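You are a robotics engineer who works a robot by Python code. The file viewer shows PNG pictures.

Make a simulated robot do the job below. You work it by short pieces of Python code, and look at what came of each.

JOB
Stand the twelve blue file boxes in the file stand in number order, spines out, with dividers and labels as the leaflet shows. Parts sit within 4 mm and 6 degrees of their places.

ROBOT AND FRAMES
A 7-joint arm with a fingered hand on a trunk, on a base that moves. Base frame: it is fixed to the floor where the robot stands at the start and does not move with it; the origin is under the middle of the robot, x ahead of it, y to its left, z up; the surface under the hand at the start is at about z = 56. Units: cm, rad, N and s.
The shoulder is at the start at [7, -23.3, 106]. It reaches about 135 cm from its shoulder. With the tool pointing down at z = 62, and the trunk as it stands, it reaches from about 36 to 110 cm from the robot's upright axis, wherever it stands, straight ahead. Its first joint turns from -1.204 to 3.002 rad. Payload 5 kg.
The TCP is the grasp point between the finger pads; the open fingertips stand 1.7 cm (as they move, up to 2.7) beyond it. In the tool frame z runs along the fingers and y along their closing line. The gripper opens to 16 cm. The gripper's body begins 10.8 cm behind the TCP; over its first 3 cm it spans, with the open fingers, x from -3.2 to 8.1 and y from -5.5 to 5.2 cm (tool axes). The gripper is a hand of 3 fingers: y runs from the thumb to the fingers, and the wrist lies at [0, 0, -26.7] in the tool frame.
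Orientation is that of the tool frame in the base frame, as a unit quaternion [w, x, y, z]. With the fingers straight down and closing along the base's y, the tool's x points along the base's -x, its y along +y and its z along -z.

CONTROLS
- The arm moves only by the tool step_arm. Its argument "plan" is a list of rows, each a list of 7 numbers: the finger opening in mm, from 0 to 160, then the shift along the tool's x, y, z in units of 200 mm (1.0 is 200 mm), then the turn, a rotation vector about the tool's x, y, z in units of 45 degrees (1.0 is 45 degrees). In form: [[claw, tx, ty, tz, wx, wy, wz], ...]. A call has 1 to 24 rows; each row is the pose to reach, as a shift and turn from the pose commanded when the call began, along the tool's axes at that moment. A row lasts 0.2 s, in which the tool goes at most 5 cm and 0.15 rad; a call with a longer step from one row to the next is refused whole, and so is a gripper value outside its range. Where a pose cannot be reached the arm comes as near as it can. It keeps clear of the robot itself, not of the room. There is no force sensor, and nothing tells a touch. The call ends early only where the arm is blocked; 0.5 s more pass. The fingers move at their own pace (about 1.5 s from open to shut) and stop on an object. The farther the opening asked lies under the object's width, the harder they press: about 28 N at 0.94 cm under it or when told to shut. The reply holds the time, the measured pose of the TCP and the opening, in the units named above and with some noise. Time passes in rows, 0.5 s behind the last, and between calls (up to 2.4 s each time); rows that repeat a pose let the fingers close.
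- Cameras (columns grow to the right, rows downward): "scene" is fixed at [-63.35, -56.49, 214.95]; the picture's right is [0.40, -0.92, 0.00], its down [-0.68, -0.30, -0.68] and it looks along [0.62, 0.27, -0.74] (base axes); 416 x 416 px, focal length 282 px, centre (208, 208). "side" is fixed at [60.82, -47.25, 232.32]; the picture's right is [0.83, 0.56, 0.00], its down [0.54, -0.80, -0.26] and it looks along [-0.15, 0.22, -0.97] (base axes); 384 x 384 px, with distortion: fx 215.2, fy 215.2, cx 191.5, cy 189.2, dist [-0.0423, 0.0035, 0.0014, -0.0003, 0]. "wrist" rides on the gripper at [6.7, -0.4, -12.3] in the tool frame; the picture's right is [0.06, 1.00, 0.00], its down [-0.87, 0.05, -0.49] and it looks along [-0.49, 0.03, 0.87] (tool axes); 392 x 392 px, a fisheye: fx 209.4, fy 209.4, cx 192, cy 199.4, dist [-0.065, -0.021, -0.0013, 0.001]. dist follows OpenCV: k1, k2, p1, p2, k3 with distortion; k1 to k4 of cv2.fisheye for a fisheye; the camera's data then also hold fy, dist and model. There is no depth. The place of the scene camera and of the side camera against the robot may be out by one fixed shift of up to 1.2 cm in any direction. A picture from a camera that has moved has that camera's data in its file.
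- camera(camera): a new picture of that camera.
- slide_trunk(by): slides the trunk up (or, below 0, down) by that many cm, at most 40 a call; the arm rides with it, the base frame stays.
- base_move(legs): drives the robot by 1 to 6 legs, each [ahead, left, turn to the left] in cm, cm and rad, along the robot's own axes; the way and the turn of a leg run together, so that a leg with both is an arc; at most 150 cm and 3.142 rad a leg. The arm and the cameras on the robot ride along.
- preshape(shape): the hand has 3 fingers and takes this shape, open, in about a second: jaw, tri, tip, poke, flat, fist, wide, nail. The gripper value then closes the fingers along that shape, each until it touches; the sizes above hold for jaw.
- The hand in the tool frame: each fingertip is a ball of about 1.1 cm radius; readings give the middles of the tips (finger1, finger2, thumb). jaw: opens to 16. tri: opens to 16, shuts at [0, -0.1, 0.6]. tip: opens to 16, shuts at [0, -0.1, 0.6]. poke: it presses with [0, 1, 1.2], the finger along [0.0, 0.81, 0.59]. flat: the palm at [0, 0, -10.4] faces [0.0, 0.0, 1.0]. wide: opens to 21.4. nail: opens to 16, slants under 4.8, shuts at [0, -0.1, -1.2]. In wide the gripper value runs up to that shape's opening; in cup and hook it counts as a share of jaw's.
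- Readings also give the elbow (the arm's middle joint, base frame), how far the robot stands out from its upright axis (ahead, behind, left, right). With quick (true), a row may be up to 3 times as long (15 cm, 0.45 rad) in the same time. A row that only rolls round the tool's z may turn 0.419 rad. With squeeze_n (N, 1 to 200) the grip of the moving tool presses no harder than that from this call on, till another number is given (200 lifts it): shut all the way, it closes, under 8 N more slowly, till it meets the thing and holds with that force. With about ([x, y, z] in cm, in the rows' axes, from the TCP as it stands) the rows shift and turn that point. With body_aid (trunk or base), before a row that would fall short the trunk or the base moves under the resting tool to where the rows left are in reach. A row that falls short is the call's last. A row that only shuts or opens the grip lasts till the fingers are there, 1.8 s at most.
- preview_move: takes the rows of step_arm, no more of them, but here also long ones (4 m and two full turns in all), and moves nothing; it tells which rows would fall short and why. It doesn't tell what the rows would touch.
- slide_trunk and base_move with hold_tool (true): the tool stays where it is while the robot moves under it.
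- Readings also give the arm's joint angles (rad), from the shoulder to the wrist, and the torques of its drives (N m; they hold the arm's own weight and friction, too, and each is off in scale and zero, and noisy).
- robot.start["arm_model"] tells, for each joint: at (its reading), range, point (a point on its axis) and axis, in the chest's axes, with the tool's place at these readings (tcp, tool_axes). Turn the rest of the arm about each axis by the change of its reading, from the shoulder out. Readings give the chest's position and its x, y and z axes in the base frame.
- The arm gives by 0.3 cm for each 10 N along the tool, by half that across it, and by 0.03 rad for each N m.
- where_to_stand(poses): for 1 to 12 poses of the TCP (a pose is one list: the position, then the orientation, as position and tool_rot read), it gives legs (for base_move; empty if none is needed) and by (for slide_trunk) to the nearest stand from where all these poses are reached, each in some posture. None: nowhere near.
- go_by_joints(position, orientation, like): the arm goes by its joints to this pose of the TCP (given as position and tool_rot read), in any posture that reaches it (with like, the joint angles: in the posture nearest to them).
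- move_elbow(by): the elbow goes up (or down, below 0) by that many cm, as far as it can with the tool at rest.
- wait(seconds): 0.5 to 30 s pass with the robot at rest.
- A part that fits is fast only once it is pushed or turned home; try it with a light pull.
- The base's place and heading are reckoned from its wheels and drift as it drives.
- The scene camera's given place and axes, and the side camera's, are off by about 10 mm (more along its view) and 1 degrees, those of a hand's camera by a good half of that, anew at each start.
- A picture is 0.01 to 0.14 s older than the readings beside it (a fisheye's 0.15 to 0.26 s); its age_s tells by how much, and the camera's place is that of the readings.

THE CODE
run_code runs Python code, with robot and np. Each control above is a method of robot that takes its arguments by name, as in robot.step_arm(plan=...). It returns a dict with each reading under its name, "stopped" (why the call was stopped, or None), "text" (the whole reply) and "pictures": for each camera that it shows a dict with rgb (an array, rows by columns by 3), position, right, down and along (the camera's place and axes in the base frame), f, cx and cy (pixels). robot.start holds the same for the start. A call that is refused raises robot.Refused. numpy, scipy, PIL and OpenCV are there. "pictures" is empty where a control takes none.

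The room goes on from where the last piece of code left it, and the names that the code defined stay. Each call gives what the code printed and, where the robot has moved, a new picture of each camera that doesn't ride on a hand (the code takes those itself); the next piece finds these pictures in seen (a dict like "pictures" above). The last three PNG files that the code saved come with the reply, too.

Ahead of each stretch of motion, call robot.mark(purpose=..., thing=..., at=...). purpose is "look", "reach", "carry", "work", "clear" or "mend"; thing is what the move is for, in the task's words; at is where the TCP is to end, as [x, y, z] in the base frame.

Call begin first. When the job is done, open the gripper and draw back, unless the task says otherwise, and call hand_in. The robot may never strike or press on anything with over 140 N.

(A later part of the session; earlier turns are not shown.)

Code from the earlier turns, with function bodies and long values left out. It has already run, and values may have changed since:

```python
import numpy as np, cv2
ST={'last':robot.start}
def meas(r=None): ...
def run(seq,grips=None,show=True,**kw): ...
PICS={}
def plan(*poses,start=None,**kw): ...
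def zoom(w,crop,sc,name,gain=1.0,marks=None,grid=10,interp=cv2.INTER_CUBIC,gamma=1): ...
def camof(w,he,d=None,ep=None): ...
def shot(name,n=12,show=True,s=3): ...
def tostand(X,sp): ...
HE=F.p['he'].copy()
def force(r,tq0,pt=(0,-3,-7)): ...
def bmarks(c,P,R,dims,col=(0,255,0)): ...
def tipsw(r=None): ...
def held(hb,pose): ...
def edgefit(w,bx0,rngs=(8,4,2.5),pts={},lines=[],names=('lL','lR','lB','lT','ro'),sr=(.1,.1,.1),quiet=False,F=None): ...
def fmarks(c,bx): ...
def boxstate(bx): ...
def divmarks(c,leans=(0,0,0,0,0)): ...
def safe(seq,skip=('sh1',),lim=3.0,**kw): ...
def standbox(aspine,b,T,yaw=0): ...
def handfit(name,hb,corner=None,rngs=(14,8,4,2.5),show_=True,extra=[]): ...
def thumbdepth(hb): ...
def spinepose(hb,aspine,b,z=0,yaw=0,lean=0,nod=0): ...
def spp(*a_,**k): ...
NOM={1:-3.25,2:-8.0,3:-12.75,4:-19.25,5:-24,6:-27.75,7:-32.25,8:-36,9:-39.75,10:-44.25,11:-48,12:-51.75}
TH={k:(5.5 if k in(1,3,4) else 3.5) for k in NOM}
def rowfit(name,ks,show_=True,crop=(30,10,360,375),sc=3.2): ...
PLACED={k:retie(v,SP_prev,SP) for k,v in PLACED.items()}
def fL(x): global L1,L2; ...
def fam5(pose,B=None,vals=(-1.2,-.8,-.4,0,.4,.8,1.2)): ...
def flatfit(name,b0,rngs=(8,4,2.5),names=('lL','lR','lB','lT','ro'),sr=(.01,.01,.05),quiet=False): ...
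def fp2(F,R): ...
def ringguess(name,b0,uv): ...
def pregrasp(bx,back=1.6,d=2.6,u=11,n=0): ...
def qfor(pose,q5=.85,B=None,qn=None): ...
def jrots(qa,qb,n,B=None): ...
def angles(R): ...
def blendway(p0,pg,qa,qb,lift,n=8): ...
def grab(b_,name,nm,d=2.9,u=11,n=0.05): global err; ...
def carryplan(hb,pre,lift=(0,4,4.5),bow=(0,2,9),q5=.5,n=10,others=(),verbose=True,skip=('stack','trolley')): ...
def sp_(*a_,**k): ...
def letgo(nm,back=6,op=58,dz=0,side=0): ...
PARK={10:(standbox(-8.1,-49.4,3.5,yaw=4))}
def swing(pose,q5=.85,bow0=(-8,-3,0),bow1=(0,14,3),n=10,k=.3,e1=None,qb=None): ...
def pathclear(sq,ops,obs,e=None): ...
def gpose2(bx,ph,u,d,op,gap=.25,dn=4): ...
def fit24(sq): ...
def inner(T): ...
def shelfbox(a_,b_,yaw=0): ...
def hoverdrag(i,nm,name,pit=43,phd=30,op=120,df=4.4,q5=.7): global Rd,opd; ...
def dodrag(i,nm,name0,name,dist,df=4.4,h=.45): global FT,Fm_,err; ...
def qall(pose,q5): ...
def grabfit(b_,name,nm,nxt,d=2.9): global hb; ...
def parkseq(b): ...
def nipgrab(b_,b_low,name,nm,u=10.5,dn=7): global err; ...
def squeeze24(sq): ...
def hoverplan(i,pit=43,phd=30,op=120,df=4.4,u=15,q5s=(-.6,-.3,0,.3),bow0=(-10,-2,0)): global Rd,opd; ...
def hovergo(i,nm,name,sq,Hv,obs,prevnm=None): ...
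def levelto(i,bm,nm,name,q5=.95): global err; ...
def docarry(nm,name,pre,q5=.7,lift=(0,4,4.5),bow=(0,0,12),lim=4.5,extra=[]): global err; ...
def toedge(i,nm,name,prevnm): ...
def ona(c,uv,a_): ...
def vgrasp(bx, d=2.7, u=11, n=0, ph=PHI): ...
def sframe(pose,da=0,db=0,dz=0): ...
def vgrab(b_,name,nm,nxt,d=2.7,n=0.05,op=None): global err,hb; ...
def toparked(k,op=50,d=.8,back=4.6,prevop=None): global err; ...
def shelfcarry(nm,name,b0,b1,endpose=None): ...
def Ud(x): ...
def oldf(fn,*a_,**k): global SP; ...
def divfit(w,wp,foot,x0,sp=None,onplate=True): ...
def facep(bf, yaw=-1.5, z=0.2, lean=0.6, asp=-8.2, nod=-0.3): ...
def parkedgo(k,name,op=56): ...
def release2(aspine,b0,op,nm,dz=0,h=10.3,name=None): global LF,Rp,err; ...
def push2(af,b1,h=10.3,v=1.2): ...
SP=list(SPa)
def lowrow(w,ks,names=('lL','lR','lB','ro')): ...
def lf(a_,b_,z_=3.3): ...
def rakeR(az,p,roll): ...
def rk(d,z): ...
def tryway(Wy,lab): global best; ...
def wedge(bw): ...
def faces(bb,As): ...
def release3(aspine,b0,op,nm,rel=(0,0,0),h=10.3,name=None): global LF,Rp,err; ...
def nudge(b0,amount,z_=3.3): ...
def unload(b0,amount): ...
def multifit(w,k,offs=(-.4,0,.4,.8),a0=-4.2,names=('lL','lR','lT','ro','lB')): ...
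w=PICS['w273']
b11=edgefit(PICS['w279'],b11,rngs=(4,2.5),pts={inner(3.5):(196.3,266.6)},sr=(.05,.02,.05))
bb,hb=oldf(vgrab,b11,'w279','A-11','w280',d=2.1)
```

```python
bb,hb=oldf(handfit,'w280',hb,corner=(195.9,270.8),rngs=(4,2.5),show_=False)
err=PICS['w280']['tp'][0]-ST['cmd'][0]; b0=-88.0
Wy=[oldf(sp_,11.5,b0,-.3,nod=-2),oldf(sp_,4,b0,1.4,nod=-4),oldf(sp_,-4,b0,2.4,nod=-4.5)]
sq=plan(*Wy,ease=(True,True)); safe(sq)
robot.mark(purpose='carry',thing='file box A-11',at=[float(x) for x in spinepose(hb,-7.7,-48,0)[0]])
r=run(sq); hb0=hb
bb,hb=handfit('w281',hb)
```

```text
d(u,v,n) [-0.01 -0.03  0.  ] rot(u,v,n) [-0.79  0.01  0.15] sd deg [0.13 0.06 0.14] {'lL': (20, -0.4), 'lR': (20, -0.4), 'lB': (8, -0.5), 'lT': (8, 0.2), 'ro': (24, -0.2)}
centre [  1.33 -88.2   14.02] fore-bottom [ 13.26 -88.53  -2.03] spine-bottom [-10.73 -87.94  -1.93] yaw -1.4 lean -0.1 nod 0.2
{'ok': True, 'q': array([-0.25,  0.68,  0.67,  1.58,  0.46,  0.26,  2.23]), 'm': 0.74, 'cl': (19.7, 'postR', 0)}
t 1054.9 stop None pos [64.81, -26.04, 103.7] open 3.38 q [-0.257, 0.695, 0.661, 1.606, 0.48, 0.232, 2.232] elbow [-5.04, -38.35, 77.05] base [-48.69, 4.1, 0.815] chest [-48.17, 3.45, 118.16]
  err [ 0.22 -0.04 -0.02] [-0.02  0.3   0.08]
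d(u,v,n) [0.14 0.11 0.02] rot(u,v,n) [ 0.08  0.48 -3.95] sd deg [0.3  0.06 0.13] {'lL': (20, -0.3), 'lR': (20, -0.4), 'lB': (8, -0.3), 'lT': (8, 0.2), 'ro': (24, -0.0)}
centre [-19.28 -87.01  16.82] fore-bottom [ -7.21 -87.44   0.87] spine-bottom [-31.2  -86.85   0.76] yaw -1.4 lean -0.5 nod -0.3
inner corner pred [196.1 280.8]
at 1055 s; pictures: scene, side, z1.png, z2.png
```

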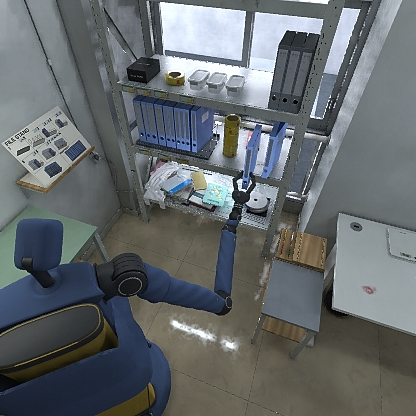

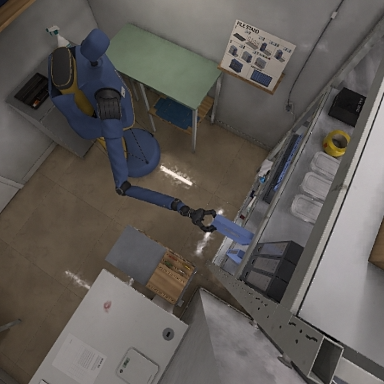

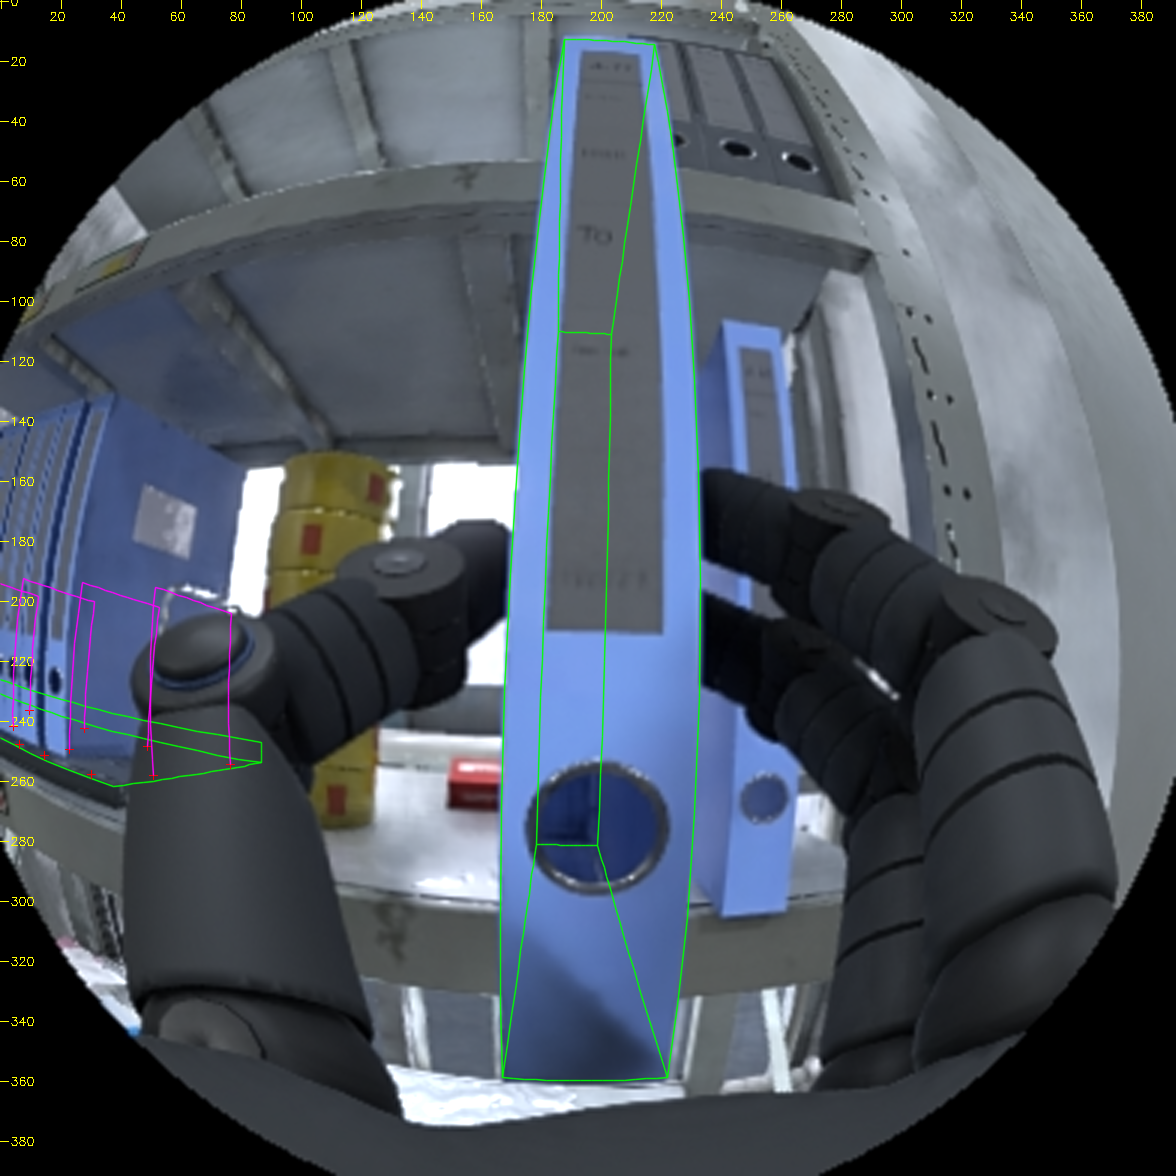

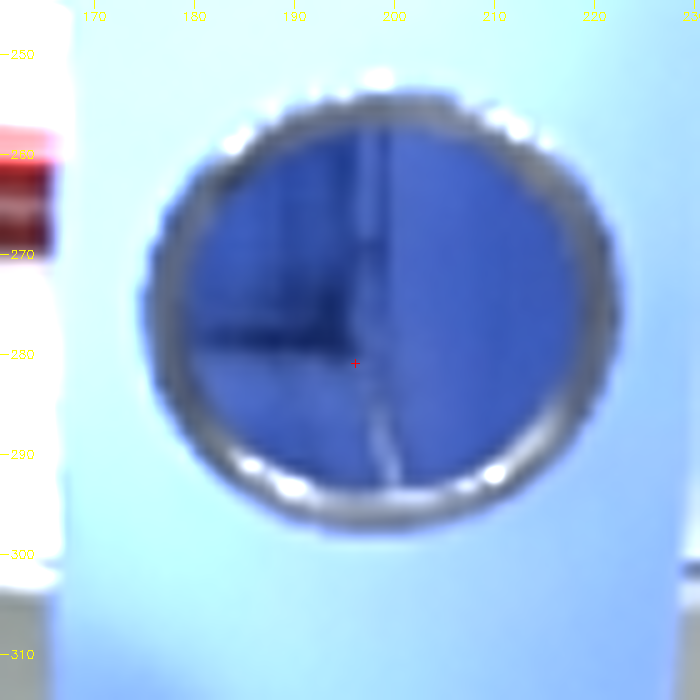

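```python
bb,hb=handfit('w281',hb,corner=(196,279.8),rngs=(4,2.5),show_=False)
err=PICS['w281']['tp'][0]-ST['cmd'][0]
Wy=[sp_(-8.2,-80,1.3,nod=-.3),sp_(-8.8,-68,1.6,nod=-.3),sp_(-8.4,-57,1.5,nod=-.3),sp_(-6.6,-51.6,1.3,nod=-.3),sp_(-3.0,-50.4,1.1,nod=-.3)]
sq=plan(*Wy); safe(sq)
for p_ in sq:
    b_=held(hb,(p_[0]+err,p_[1])); print(tostand(b_[0]+b_[1]@[-16,-12,0],SP)[0].round(1),end=' ')
r=run(sq); bb,hb=handfit('w282',hb)
```

```text
d(u,v,n) [-0.   -0.02  0.  ] rot(u,v,n) [0.06 0.01 0.12] sd deg [0.13 0.06 0.13] {'lL': (20, -0.3), 'lR': (20, -0.4), 'lB': (8, -0.4), 'lT': (8, 0.1), 'ro': (24, -0.0)}
centre [-19.27 -87.    16.84] fore-bottom [ -7.17 -87.42   0.92] spine-bottom [-31.16 -86.85   0.76] yaw -1.3 lean -0.5 nod -0.4
{'ok': True, 'q': array([0.21, 0.52, 0.18, 1.6 , 0.58, 0.15, 1.83]), 'm': 0.75, 'cl': (24.7, 'stack', 0)}
[ -7.5 -85.2   1.1] [ -8.1 -80.7   1.3] [ -8.5 -76.6   1.4] [ -8.7 -72.4   1.5] [ -8.8 -68.3   1.6] [ -8.8 -64.1   1.6] [ -8.6 -60.    1.5] [ -8.2 -55.9   1.5] [ -6.9 -52.    1.3] [ -4.4 -50.6   1.2] [ -3.  -50.4   1.1] t 1058.1 stop None pos [65.07, 10.8, 104.03] open 3.33 q [0.211, 0.527, 0.162, 1.628, 0.595, 0.131, 1.82] elbow [3.1, -16.98, 71.98] base [-48.69, 4.1, 0.815] chest [-48.2, 3.73, 118.15]
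  err [-0.02  0.16  0.09] [-0.08  0.31  0.33]
d(u,v,n) [ 0.04 -0.01  0.01] rot(u,v,n) [ 0.08  0.1  -0.98] sd deg [0.3  0.05 0.13] {'lL': (20, -0.3), 'lR': (20, -0.3), 'lB': (8, -0.3), 'lT': (8, 0.1), 'ro': (24, -0.2)}
centre [-15.2  -49.98  16.92] fore-bottom [ -3.46 -49.95   0.73] spine-bottom [-27.46 -50.11   1.12] yaw 0.4 lean -0.2 nod 0.9
inner corner pred [195.9 282.7]
at 1058 s; pictures: scene, side, z1.png, z2.png
```

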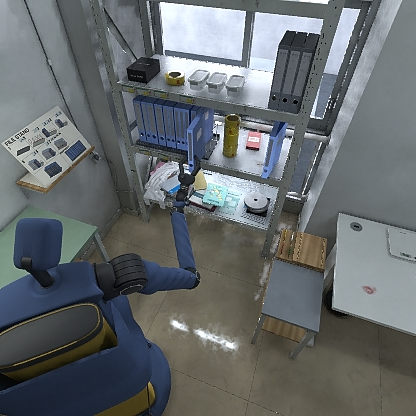

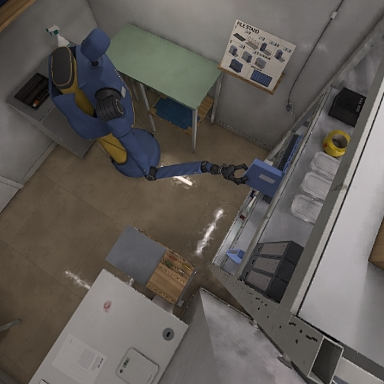

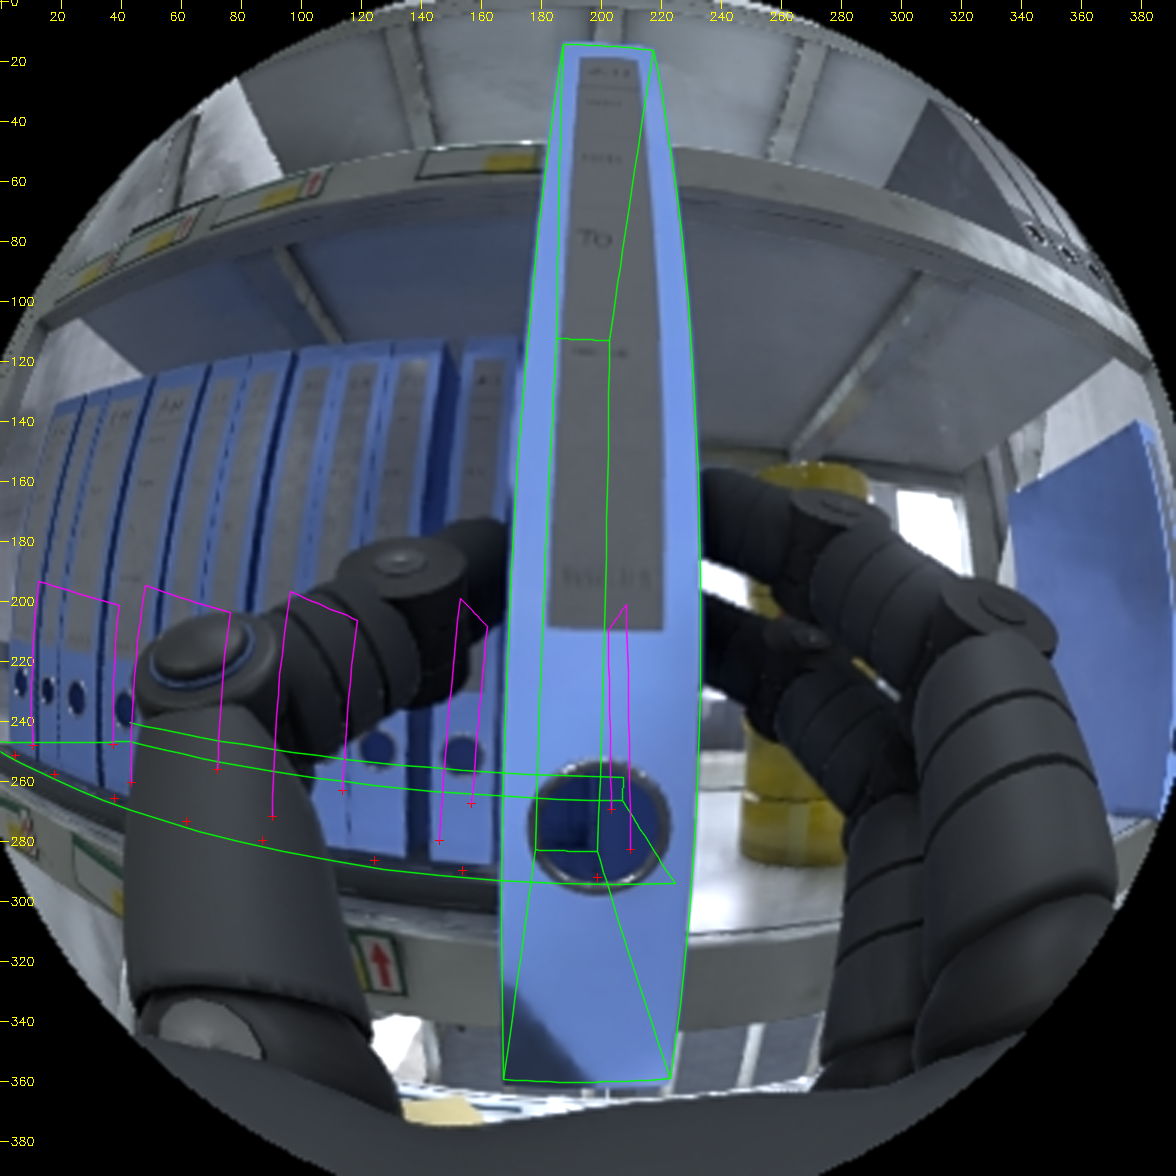

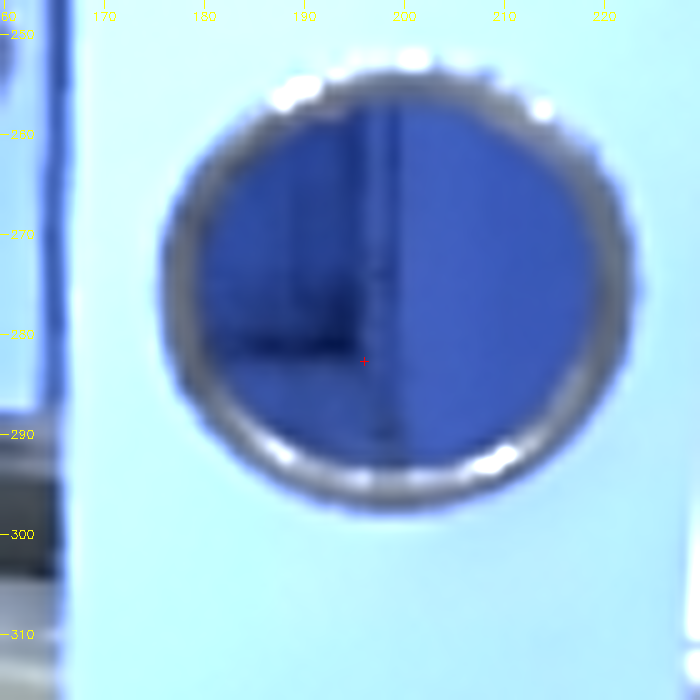

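```python
err=PICS['w282']['tp'][0]-ST['cmd'][0]; td=thumbdepth(hb); asp=-5.55-td; print(err,td,asp)
Wy=[sp_(5,-50.4,.8,nod=-.3),sp_(12,-49.7,.6,yaw=.8,nod=-.3),spp(asp-1.0,-49.0,.5,yaw=1.3,nod=-.3),spp(asp,-48.2,.4,yaw=1.5,nod=-.3)]
sq=plan(*Wy,v=3.2)+[spp(asp,-47.95,.15,yaw=1.5,nod=-.1)]; safe(sq); tq0=np.array(ST['last']['joint torques'])
r=run(sq); print(force(r,tq0)[0]); bb,hb2=handfit('w283',hb); print(tostand(tipsw(),SP).round(2).tolist())
```

```text
[-0.05  0.18  0.05] 2.1379418381703896 -7.6879418381703895
{'ok': True, 'q': array([0.63, 0.54, 0.11, 0.95, 0.46, 0.45, 1.93]), 'm': 0.88, 'cl': (17.1, 'tape', 7)}
t 1060.3 stop None pos [84.26, 14.51, 103.26] open 3.27 q [0.623, 0.545, 0.099, 0.995, 0.476, 0.424, 1.915] elbow [15.3, -5.06, 81.45] base [-48.7, 4.09, 0.815] chest [-48.19, 3.75, 118.11]
  err [-0.09 -0.25  0.26] [-0.16 -0.06 -0.48]
[37.  24.   8.1]
d(u,v,n) [ 0.05  0.04 -0.11] rot(u,v,n) [ 0.04  0.22 -1.12] sd deg [0.29 0.05 0.13] {'lL': (20, -0.3), 'lR': (20, -0.3), 'lB': (8, -0.3), 'lT': (8, 0.1), 'ro': (24, -0.2)}
centre [  4.34 -47.98  16.18] fore-bottom [ 16.07 -47.86  -0.02] spine-bottom [ -7.92 -48.34   0.39] yaw 1.1 lean -0.4 nod 0.9
inner corner pred [195.4 285.2]
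[[-6.44, -50.79, 12.7], [-4.66, -50.85, 10.44], [-5.71, -45.63, 11.55]]
at 1060 s; pictures: scene, side, z1.png, z2.png
```

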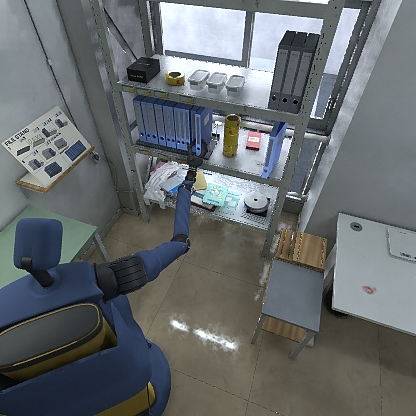

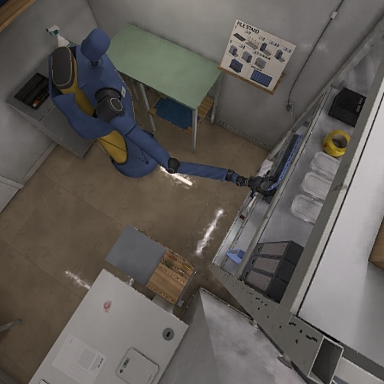

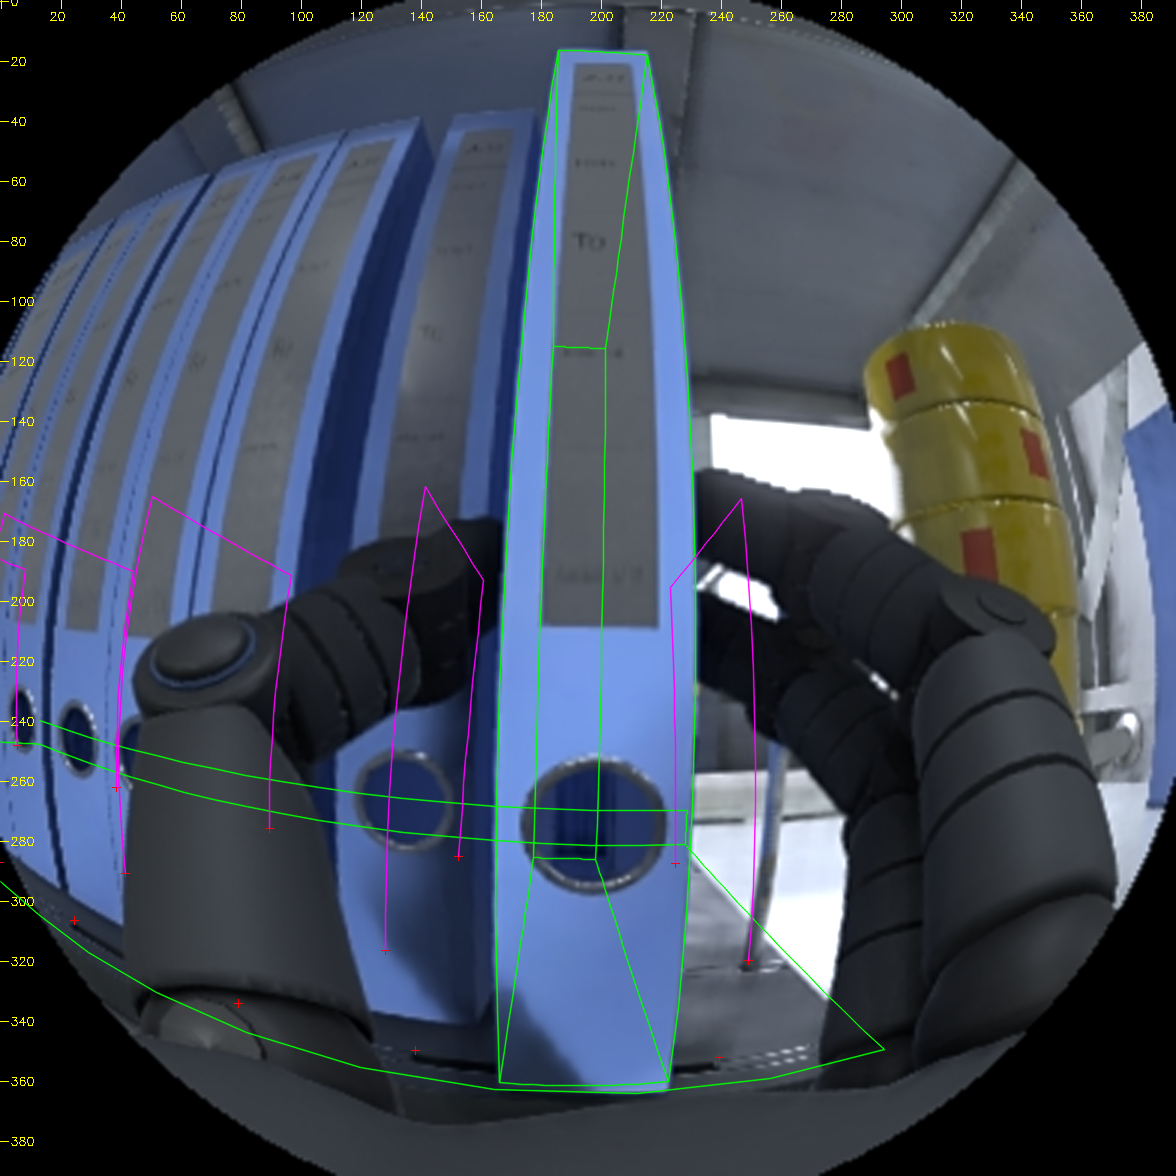

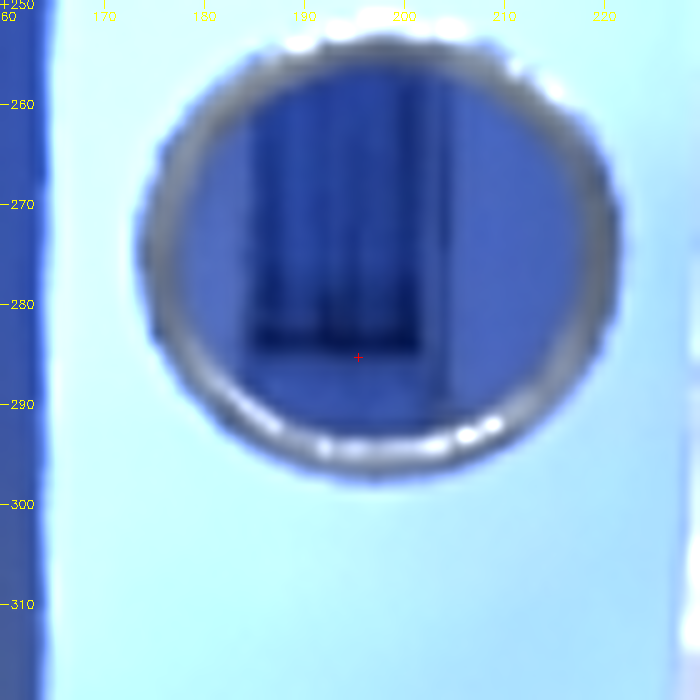

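```python
bb,hb=handfit('w283',hb2,corner=(201.5,284.5),rngs=(4,2.5),show_=False)
robot.mark(purpose='clear',thing='file box A-11',at=[float(x) for x in meas()[0]])
w=release3(-7.9,-48.7,47,'A-11',rel=(0,.25,-.35),name='w284')
c=camof(w,HE); b_=edgefit(w,standbox(-7.9,-48.0,3.5),rngs=(8,5,2.5),names=('lL','lR','lB','lT','ro'),sr=(.02,.02,.004)); boxstate(b_)
zoom(w,(0,0,392,392),2.5,'z2.png',marks=fmarks(c,b_)+bmarks(c,*b_)+divmarks(c,(0,3,3,3,3)),gain=1.3,grid=20)
```

```text
d(u,v,n) [-0.   -0.03 -0.  ] rot(u,v,n) [-2.48 -0.01  0.13] sd deg [0.13 0.05 0.12] {'lL': (20, -0.3), 'lR': (20, -0.3), 'lB': (8, -0.5), 'lT': (8, 0.0), 'ro': (24, -0.1)}
centre [  4.35 -48.5   16.21] fore-bottom [ 16.12 -48.89   0.05] spine-bottom [ -7.87 -48.33   0.38] yaw -1.3 lean -0.4 nod 0.8
{'ok': True, 'q': array([0.52, 0.52, 0.13, 1.15, 0.51, 0.35, 1.86]), 'm': 0.92, 'cl': (18.4, 'tape', 0)}
before push [[-11.49, -48.76, 12.6], [-9.57, -48.83, 10.27], [-10.76, -45.94, 11.24]]
d(u,v,n) [ 0.11  0.05 -0.28] rot(u,v,n) [ 0.74 -0.05 -1.3 ] sd deg [1.39 0.07 0.23] {'lL': (17, -0.4), 'lR': (17, -0.5), 'lB': (6, -0.4), 'lT': (8, 0.1), 'ro': (24, 0.1)}
centre [  4.19 -47.57  15.83] fore-bottom [ 15.82 -47.4   -0.43] spine-bottom [ -8.17 -47.72   0.11] yaw 0.7 lean 0.0 nod 1.3
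at 1064 s; pictures: scene, side, z1.png, z2.png
```

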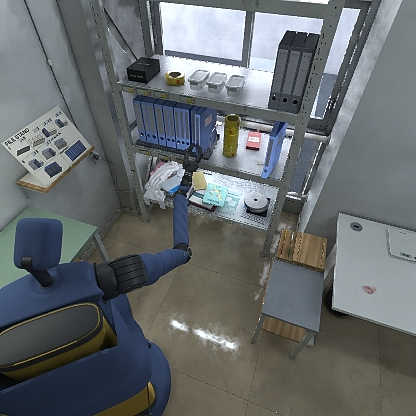

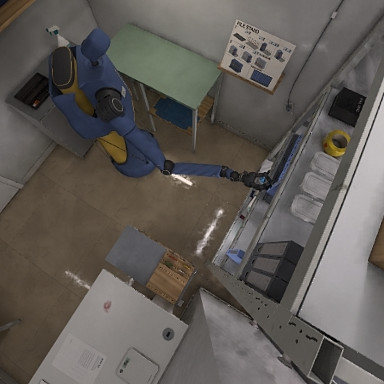

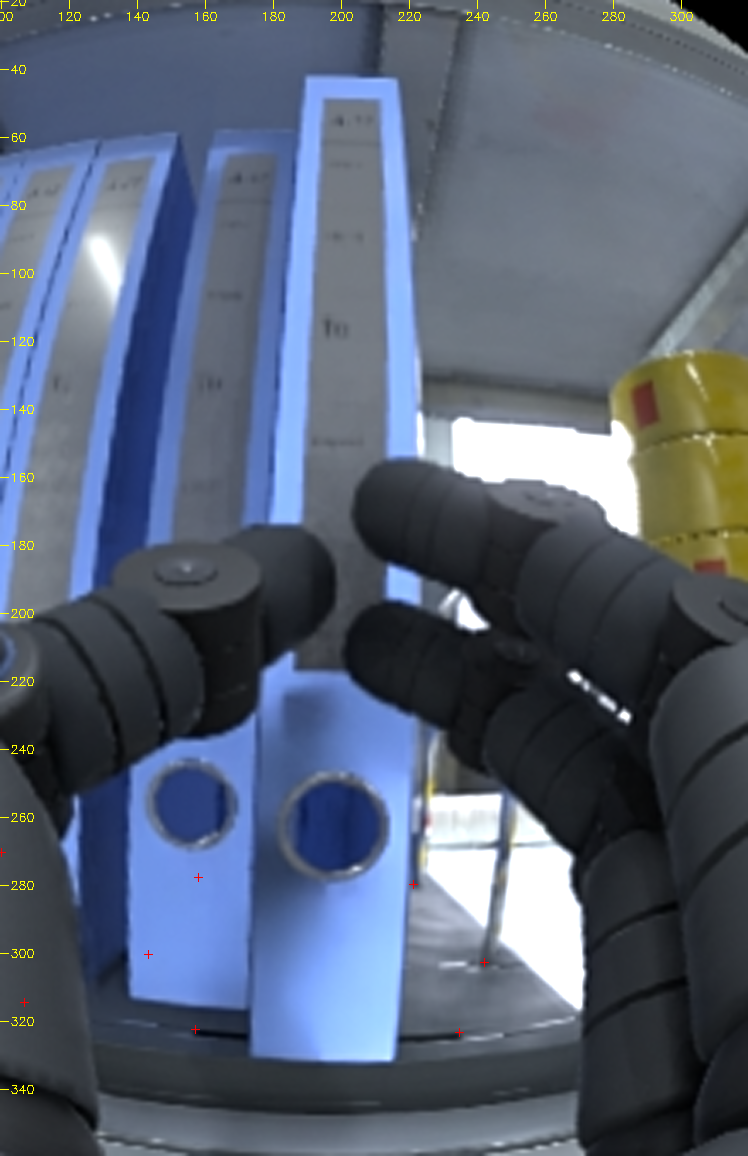

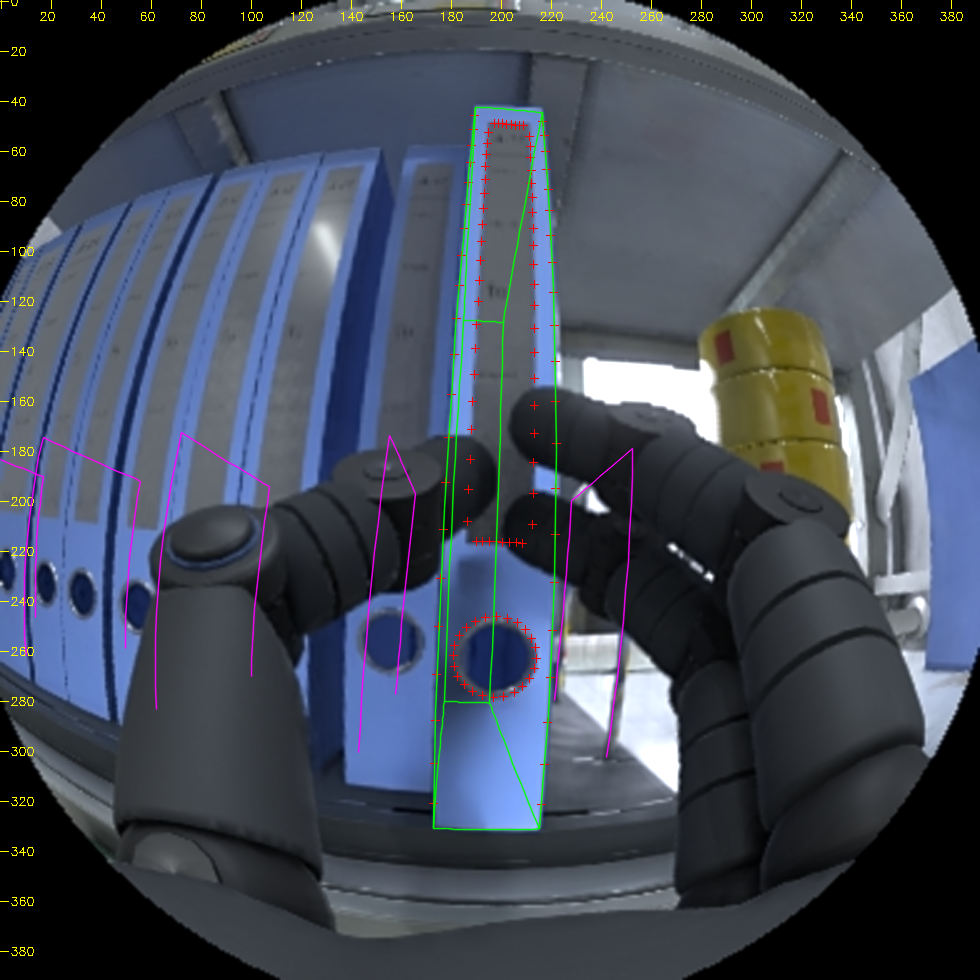

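```python
r=push2(-7.3,-48.55)
w=shot('w285',show=False); c=camof(w,HE); zoom(w,(150,120,300,350),5,'z1.png',marks=divmarks(c,(0,3,3,3,3)),gain=1.2,grid=20)
```

```text
{'ok': True, 'q': array([0.58, 0.53, 0.1 , 1.06, 0.52, 0.39, 1.89]), 'm': 0.93, 'cl': (20.5, 'tape', 2)}
t 1065.6 stop None pos [81.35, 15.58, 103.09] open 0.93 q [0.569, 0.532, 0.082, 1.093, 0.534, 0.37, 1.89] elbow [13.67, -5.65, 79.91] base [-48.7, 4.1, 0.815] chest [-48.0, 3.92, 118.25]
  err [ 0.07 -0.03 -0.  ] [ 0.06 -0.17  0.29]
after push [[-9.23, -48.23, 12.68], [-7.31, -48.3, 10.37], [-8.36, -45.27, 11.47]] [1.7 1.5 0.4]
at 1066 s; pictures: scene, side, z1.png
```

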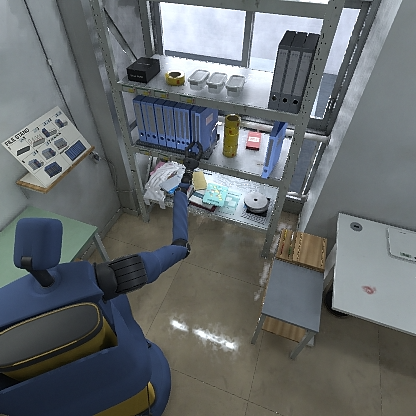

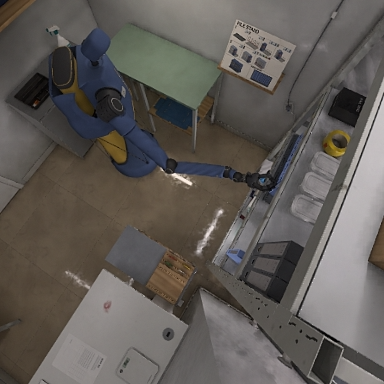

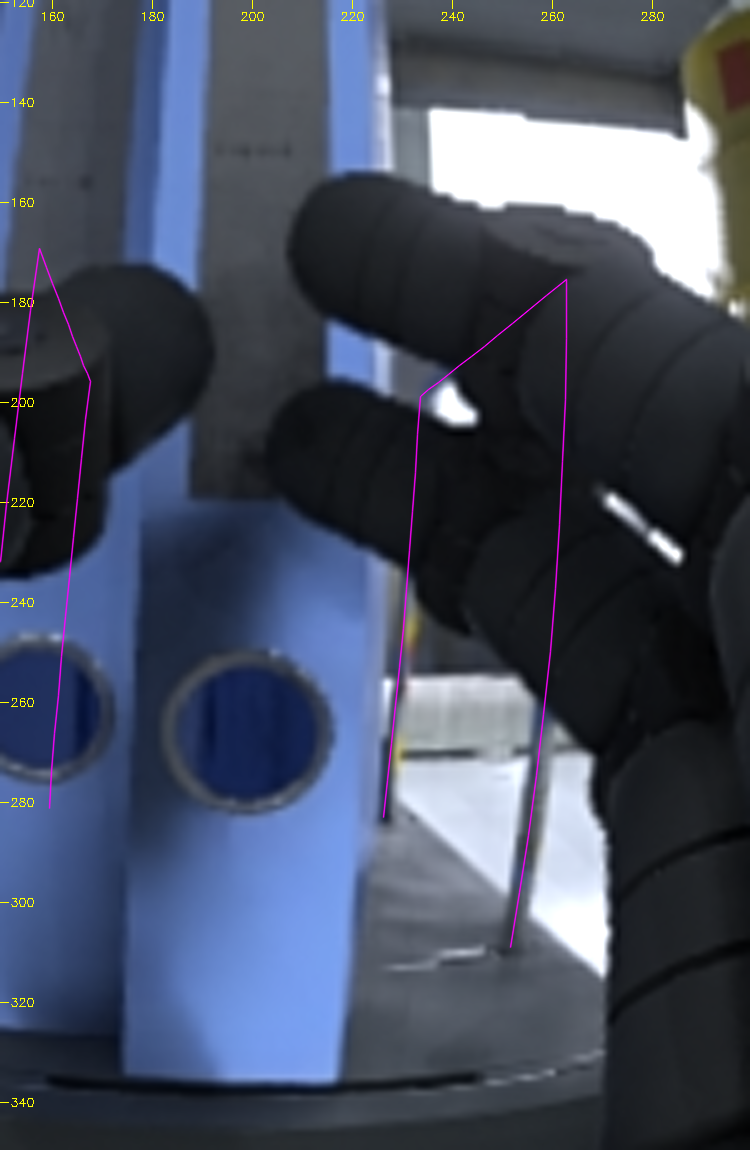

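```python
r=push2(-5.3,-48.55)
PLACED[11]=standbox(-4.3,-47.6,3.5); rowfit('w286',[10,11])
```

```text
{'ok': True, 'q': array([0.63, 0.53, 0.09, 0.98, 0.51, 0.43, 1.9 ]), 'm': 0.93, 'cl': (19.0, 'tape', 1)}
t 1066.4 stop None pos [83.13, 15.75, 103.19] open 0.84 q [0.614, 0.531, 0.079, 1.021, 0.522, 0.405, 1.894] elbow [14.98, -4.21, 80.82] base [-48.7, 4.1, 0.815] chest [-48.19, 3.83, 118.21]
  err [-0.14 -0.06  0.1 ] [ 0.12 -0.32  0.14]
after push [[-7.45, -48.24, 12.78], [-5.52, -48.32, 10.47], [-6.57, -45.28, 11.57]] [6.  2.9 0.6]
10 spine bottom a -4.47 b -44.16 (off +0.09) z 0.05 | top off +0.20
11 spine bottom a -4.40 b -47.59 (off +0.41) z 0.22 | top off +0.36
at 1066 s; pictures: scene, side, z1.png
```

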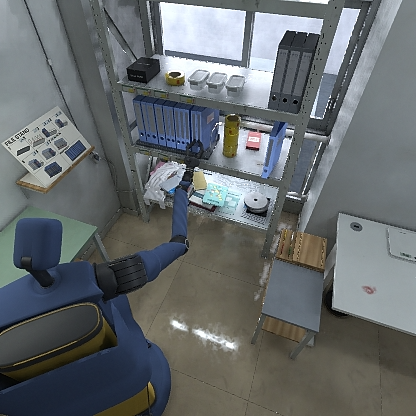

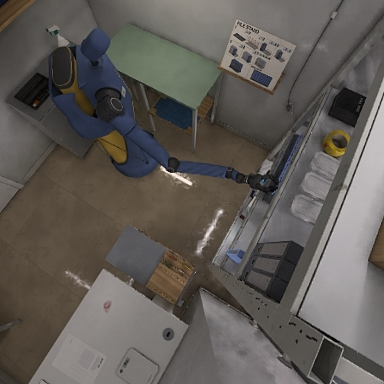

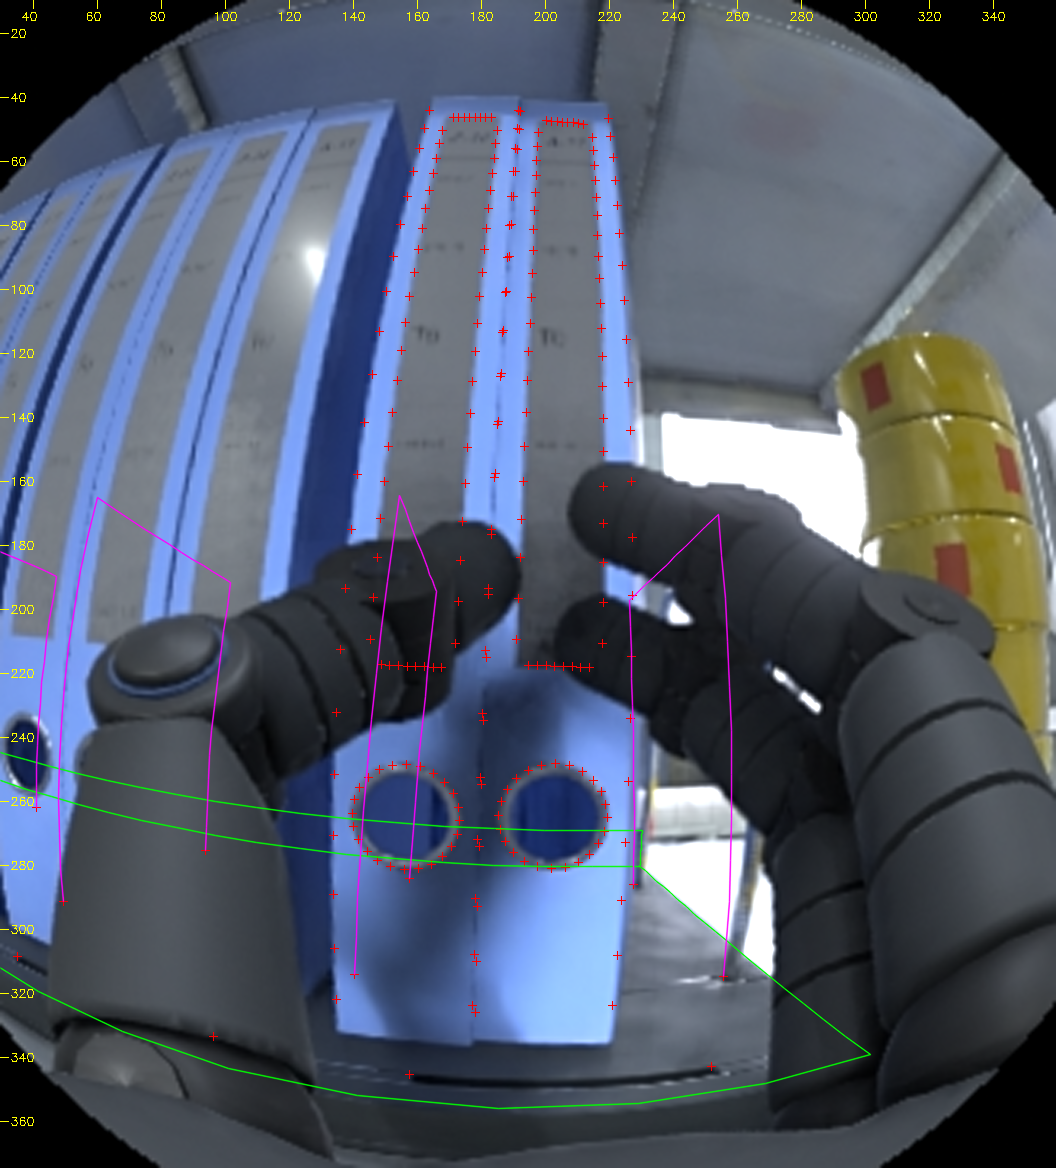

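```python
b12=parkedgo(12,'w287')
```

```text
{'ok': True, 'q': array([0.05, 0.85, 0.61, 1.04, 0.3 , 0.45, 2.28]), 'm': 0.71, 'cl': (10.7, 'postR', 14)}
hand clear [2.4, 6.3, 9.8, 12.0, 14.5, 17.3, 19.7, 15.9, 12.0, 8.3, 4.8, 2.7, 1.9, 1.0, 1.2]
15 0.30205668341708547 0.5378082412060301 17.8
t 1070.5 stop None pos [81.04, -34.07, 101.15] open 5.64 q [0.012, 0.862, 0.579, 1.098, 0.367, 0.401, 2.321] elbow [7.25, -34.55, 83.07] base [-48.69, 4.1, 0.815] chest [-48.11, 3.44, 118.12]
  err [0.01 0.21 0.23] [ 0.02 -0.18  0.07]
d(u,v,n) [-0.11 -0.61 -0.09] rot(u,v,n) [ 0.01  0.14 -0.48] sd deg [0.12 0.06 0.16] {'lL': (20, -0.4), 'lR': (20, -0.4), 'lB': (8, -0.3), 'lT': (8, 0.1), 'ro': (24, 0.0)}
centre [  1.32 -97.38  13.99] fore-bottom [ 13.18 -97.41  -2.11] spine-bottom [-10.82 -97.42  -1.91] yaw 0.0 lean -0.1 nod 0.5
[[12.5, -0.9, 2.0], [10.0, 0.8, 1.9], [11.2, -0.1, -5.9]]
inner corner pred [194.3 269.9]
at 1071 s; pictures: scene, side, z1.png, z2.png
```

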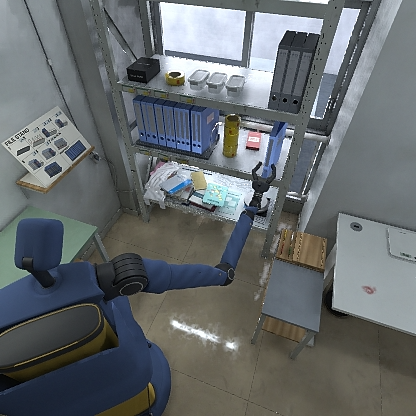

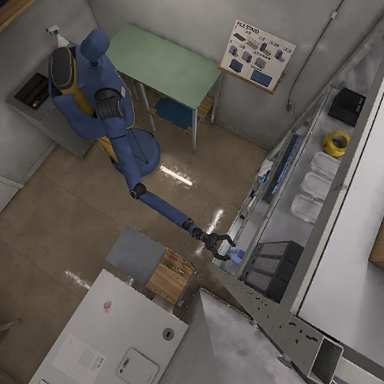

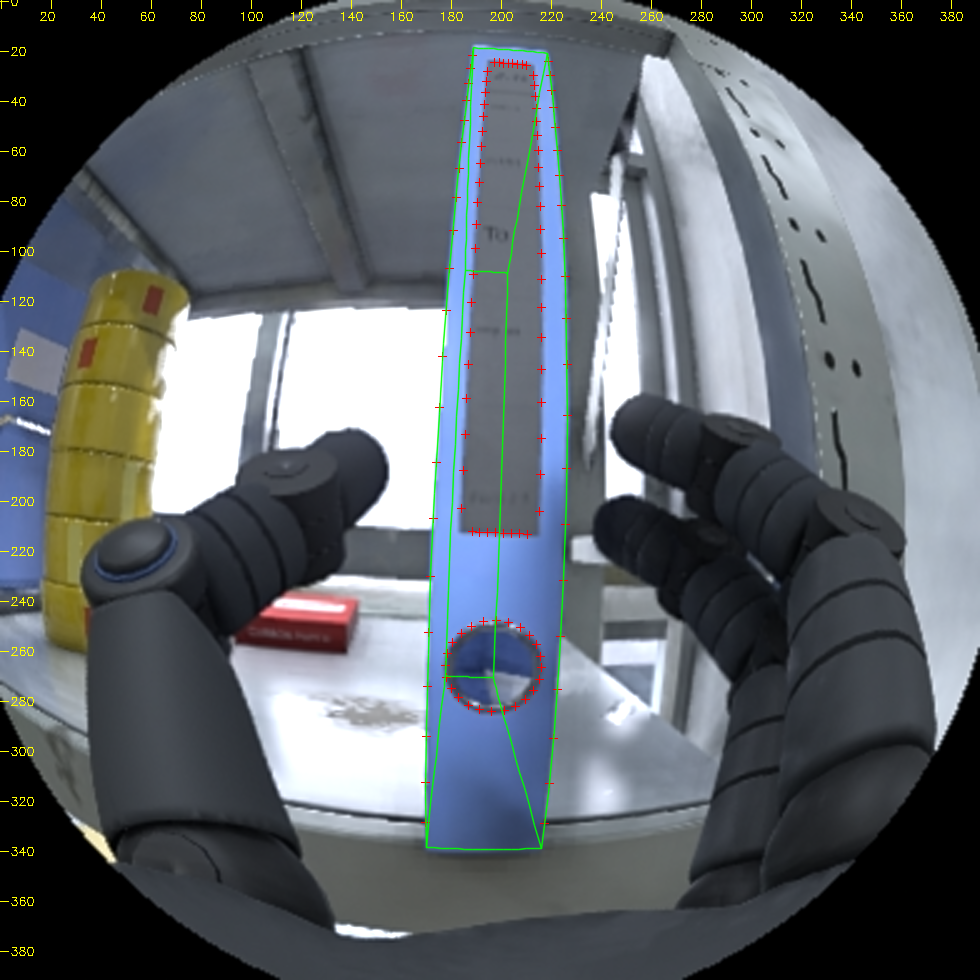

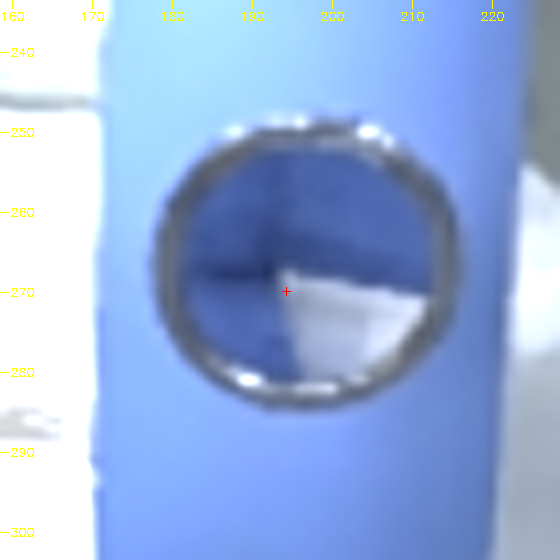

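```python
b12=edgefit(PICS['w287'],b12,rngs=(4,2.5),pts={inner(3.5):(192.9,268.2)},sr=(.05,.02,.05)); oldf(boxstate,b12)
bb,hb=oldf(vgrab,b12,'w287','A-12','w288',d=2.25); del PARK[12]; print(thumbdepth(hb))
```

```text
d(u,v,n) [-0.   -0.02  0.  ] rot(u,v,n) [0.63 0.01 0.1 ] sd deg [0.14 0.06 0.16] {'lL': (20, -0.4), 'lR': (20, -0.4), 'lB': (8, -0.3), 'lT': (8, 0.1), 'ro': (24, 0.1)}
centre [  1.33 -97.25  14.  ] fore-bottom [ 13.22 -97.15  -2.08] spine-bottom [-10.78 -97.42  -1.92] yaw 0.6 lean -0.1 nod 0.4
{'ok': True, 'q': array([0.11, 0.89, 0.53, 0.95, 0.33, 0.48, 2.33]), 'm': 0.67, 'cl': (8.8, 'postR', 1)}
t 1072.6 stop None pos [83.31, -34.16, 100.71] open 3.21 q [0.086, 0.885, 0.543, 1.004, 0.34, 0.445, 2.321] elbow [9.66, -33.14, 84.46] base [-48.69, 4.1, 0.815] chest [-48.1, 3.45, 118.12]
  err [-0.07  0.1  -0.01] [ 0.23  0.12 -0.21]
d(u,v,n) [0.06 0.23 0.06] rot(u,v,n) [ 0.09  0.2  -0.11] sd deg [0.3  0.05 0.13] {'lL': (20, -0.3), 'lR': (20, -0.3), 'lB': (8, -0.3), 'lT': (8, 0.2), 'ro': (24, -0.2)}
centre [  1.12 -97.27  14.04] fore-bottom [ 12.98 -97.22  -2.06] spine-bottom [-11.02 -97.52  -1.86] yaw 0.7 lean -0.4 nod 0.5
inner corner pred [193.8 269.3]
2.3197174885385223
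at 1073 s; pictures: scene, side, z1.png, z2.png
```

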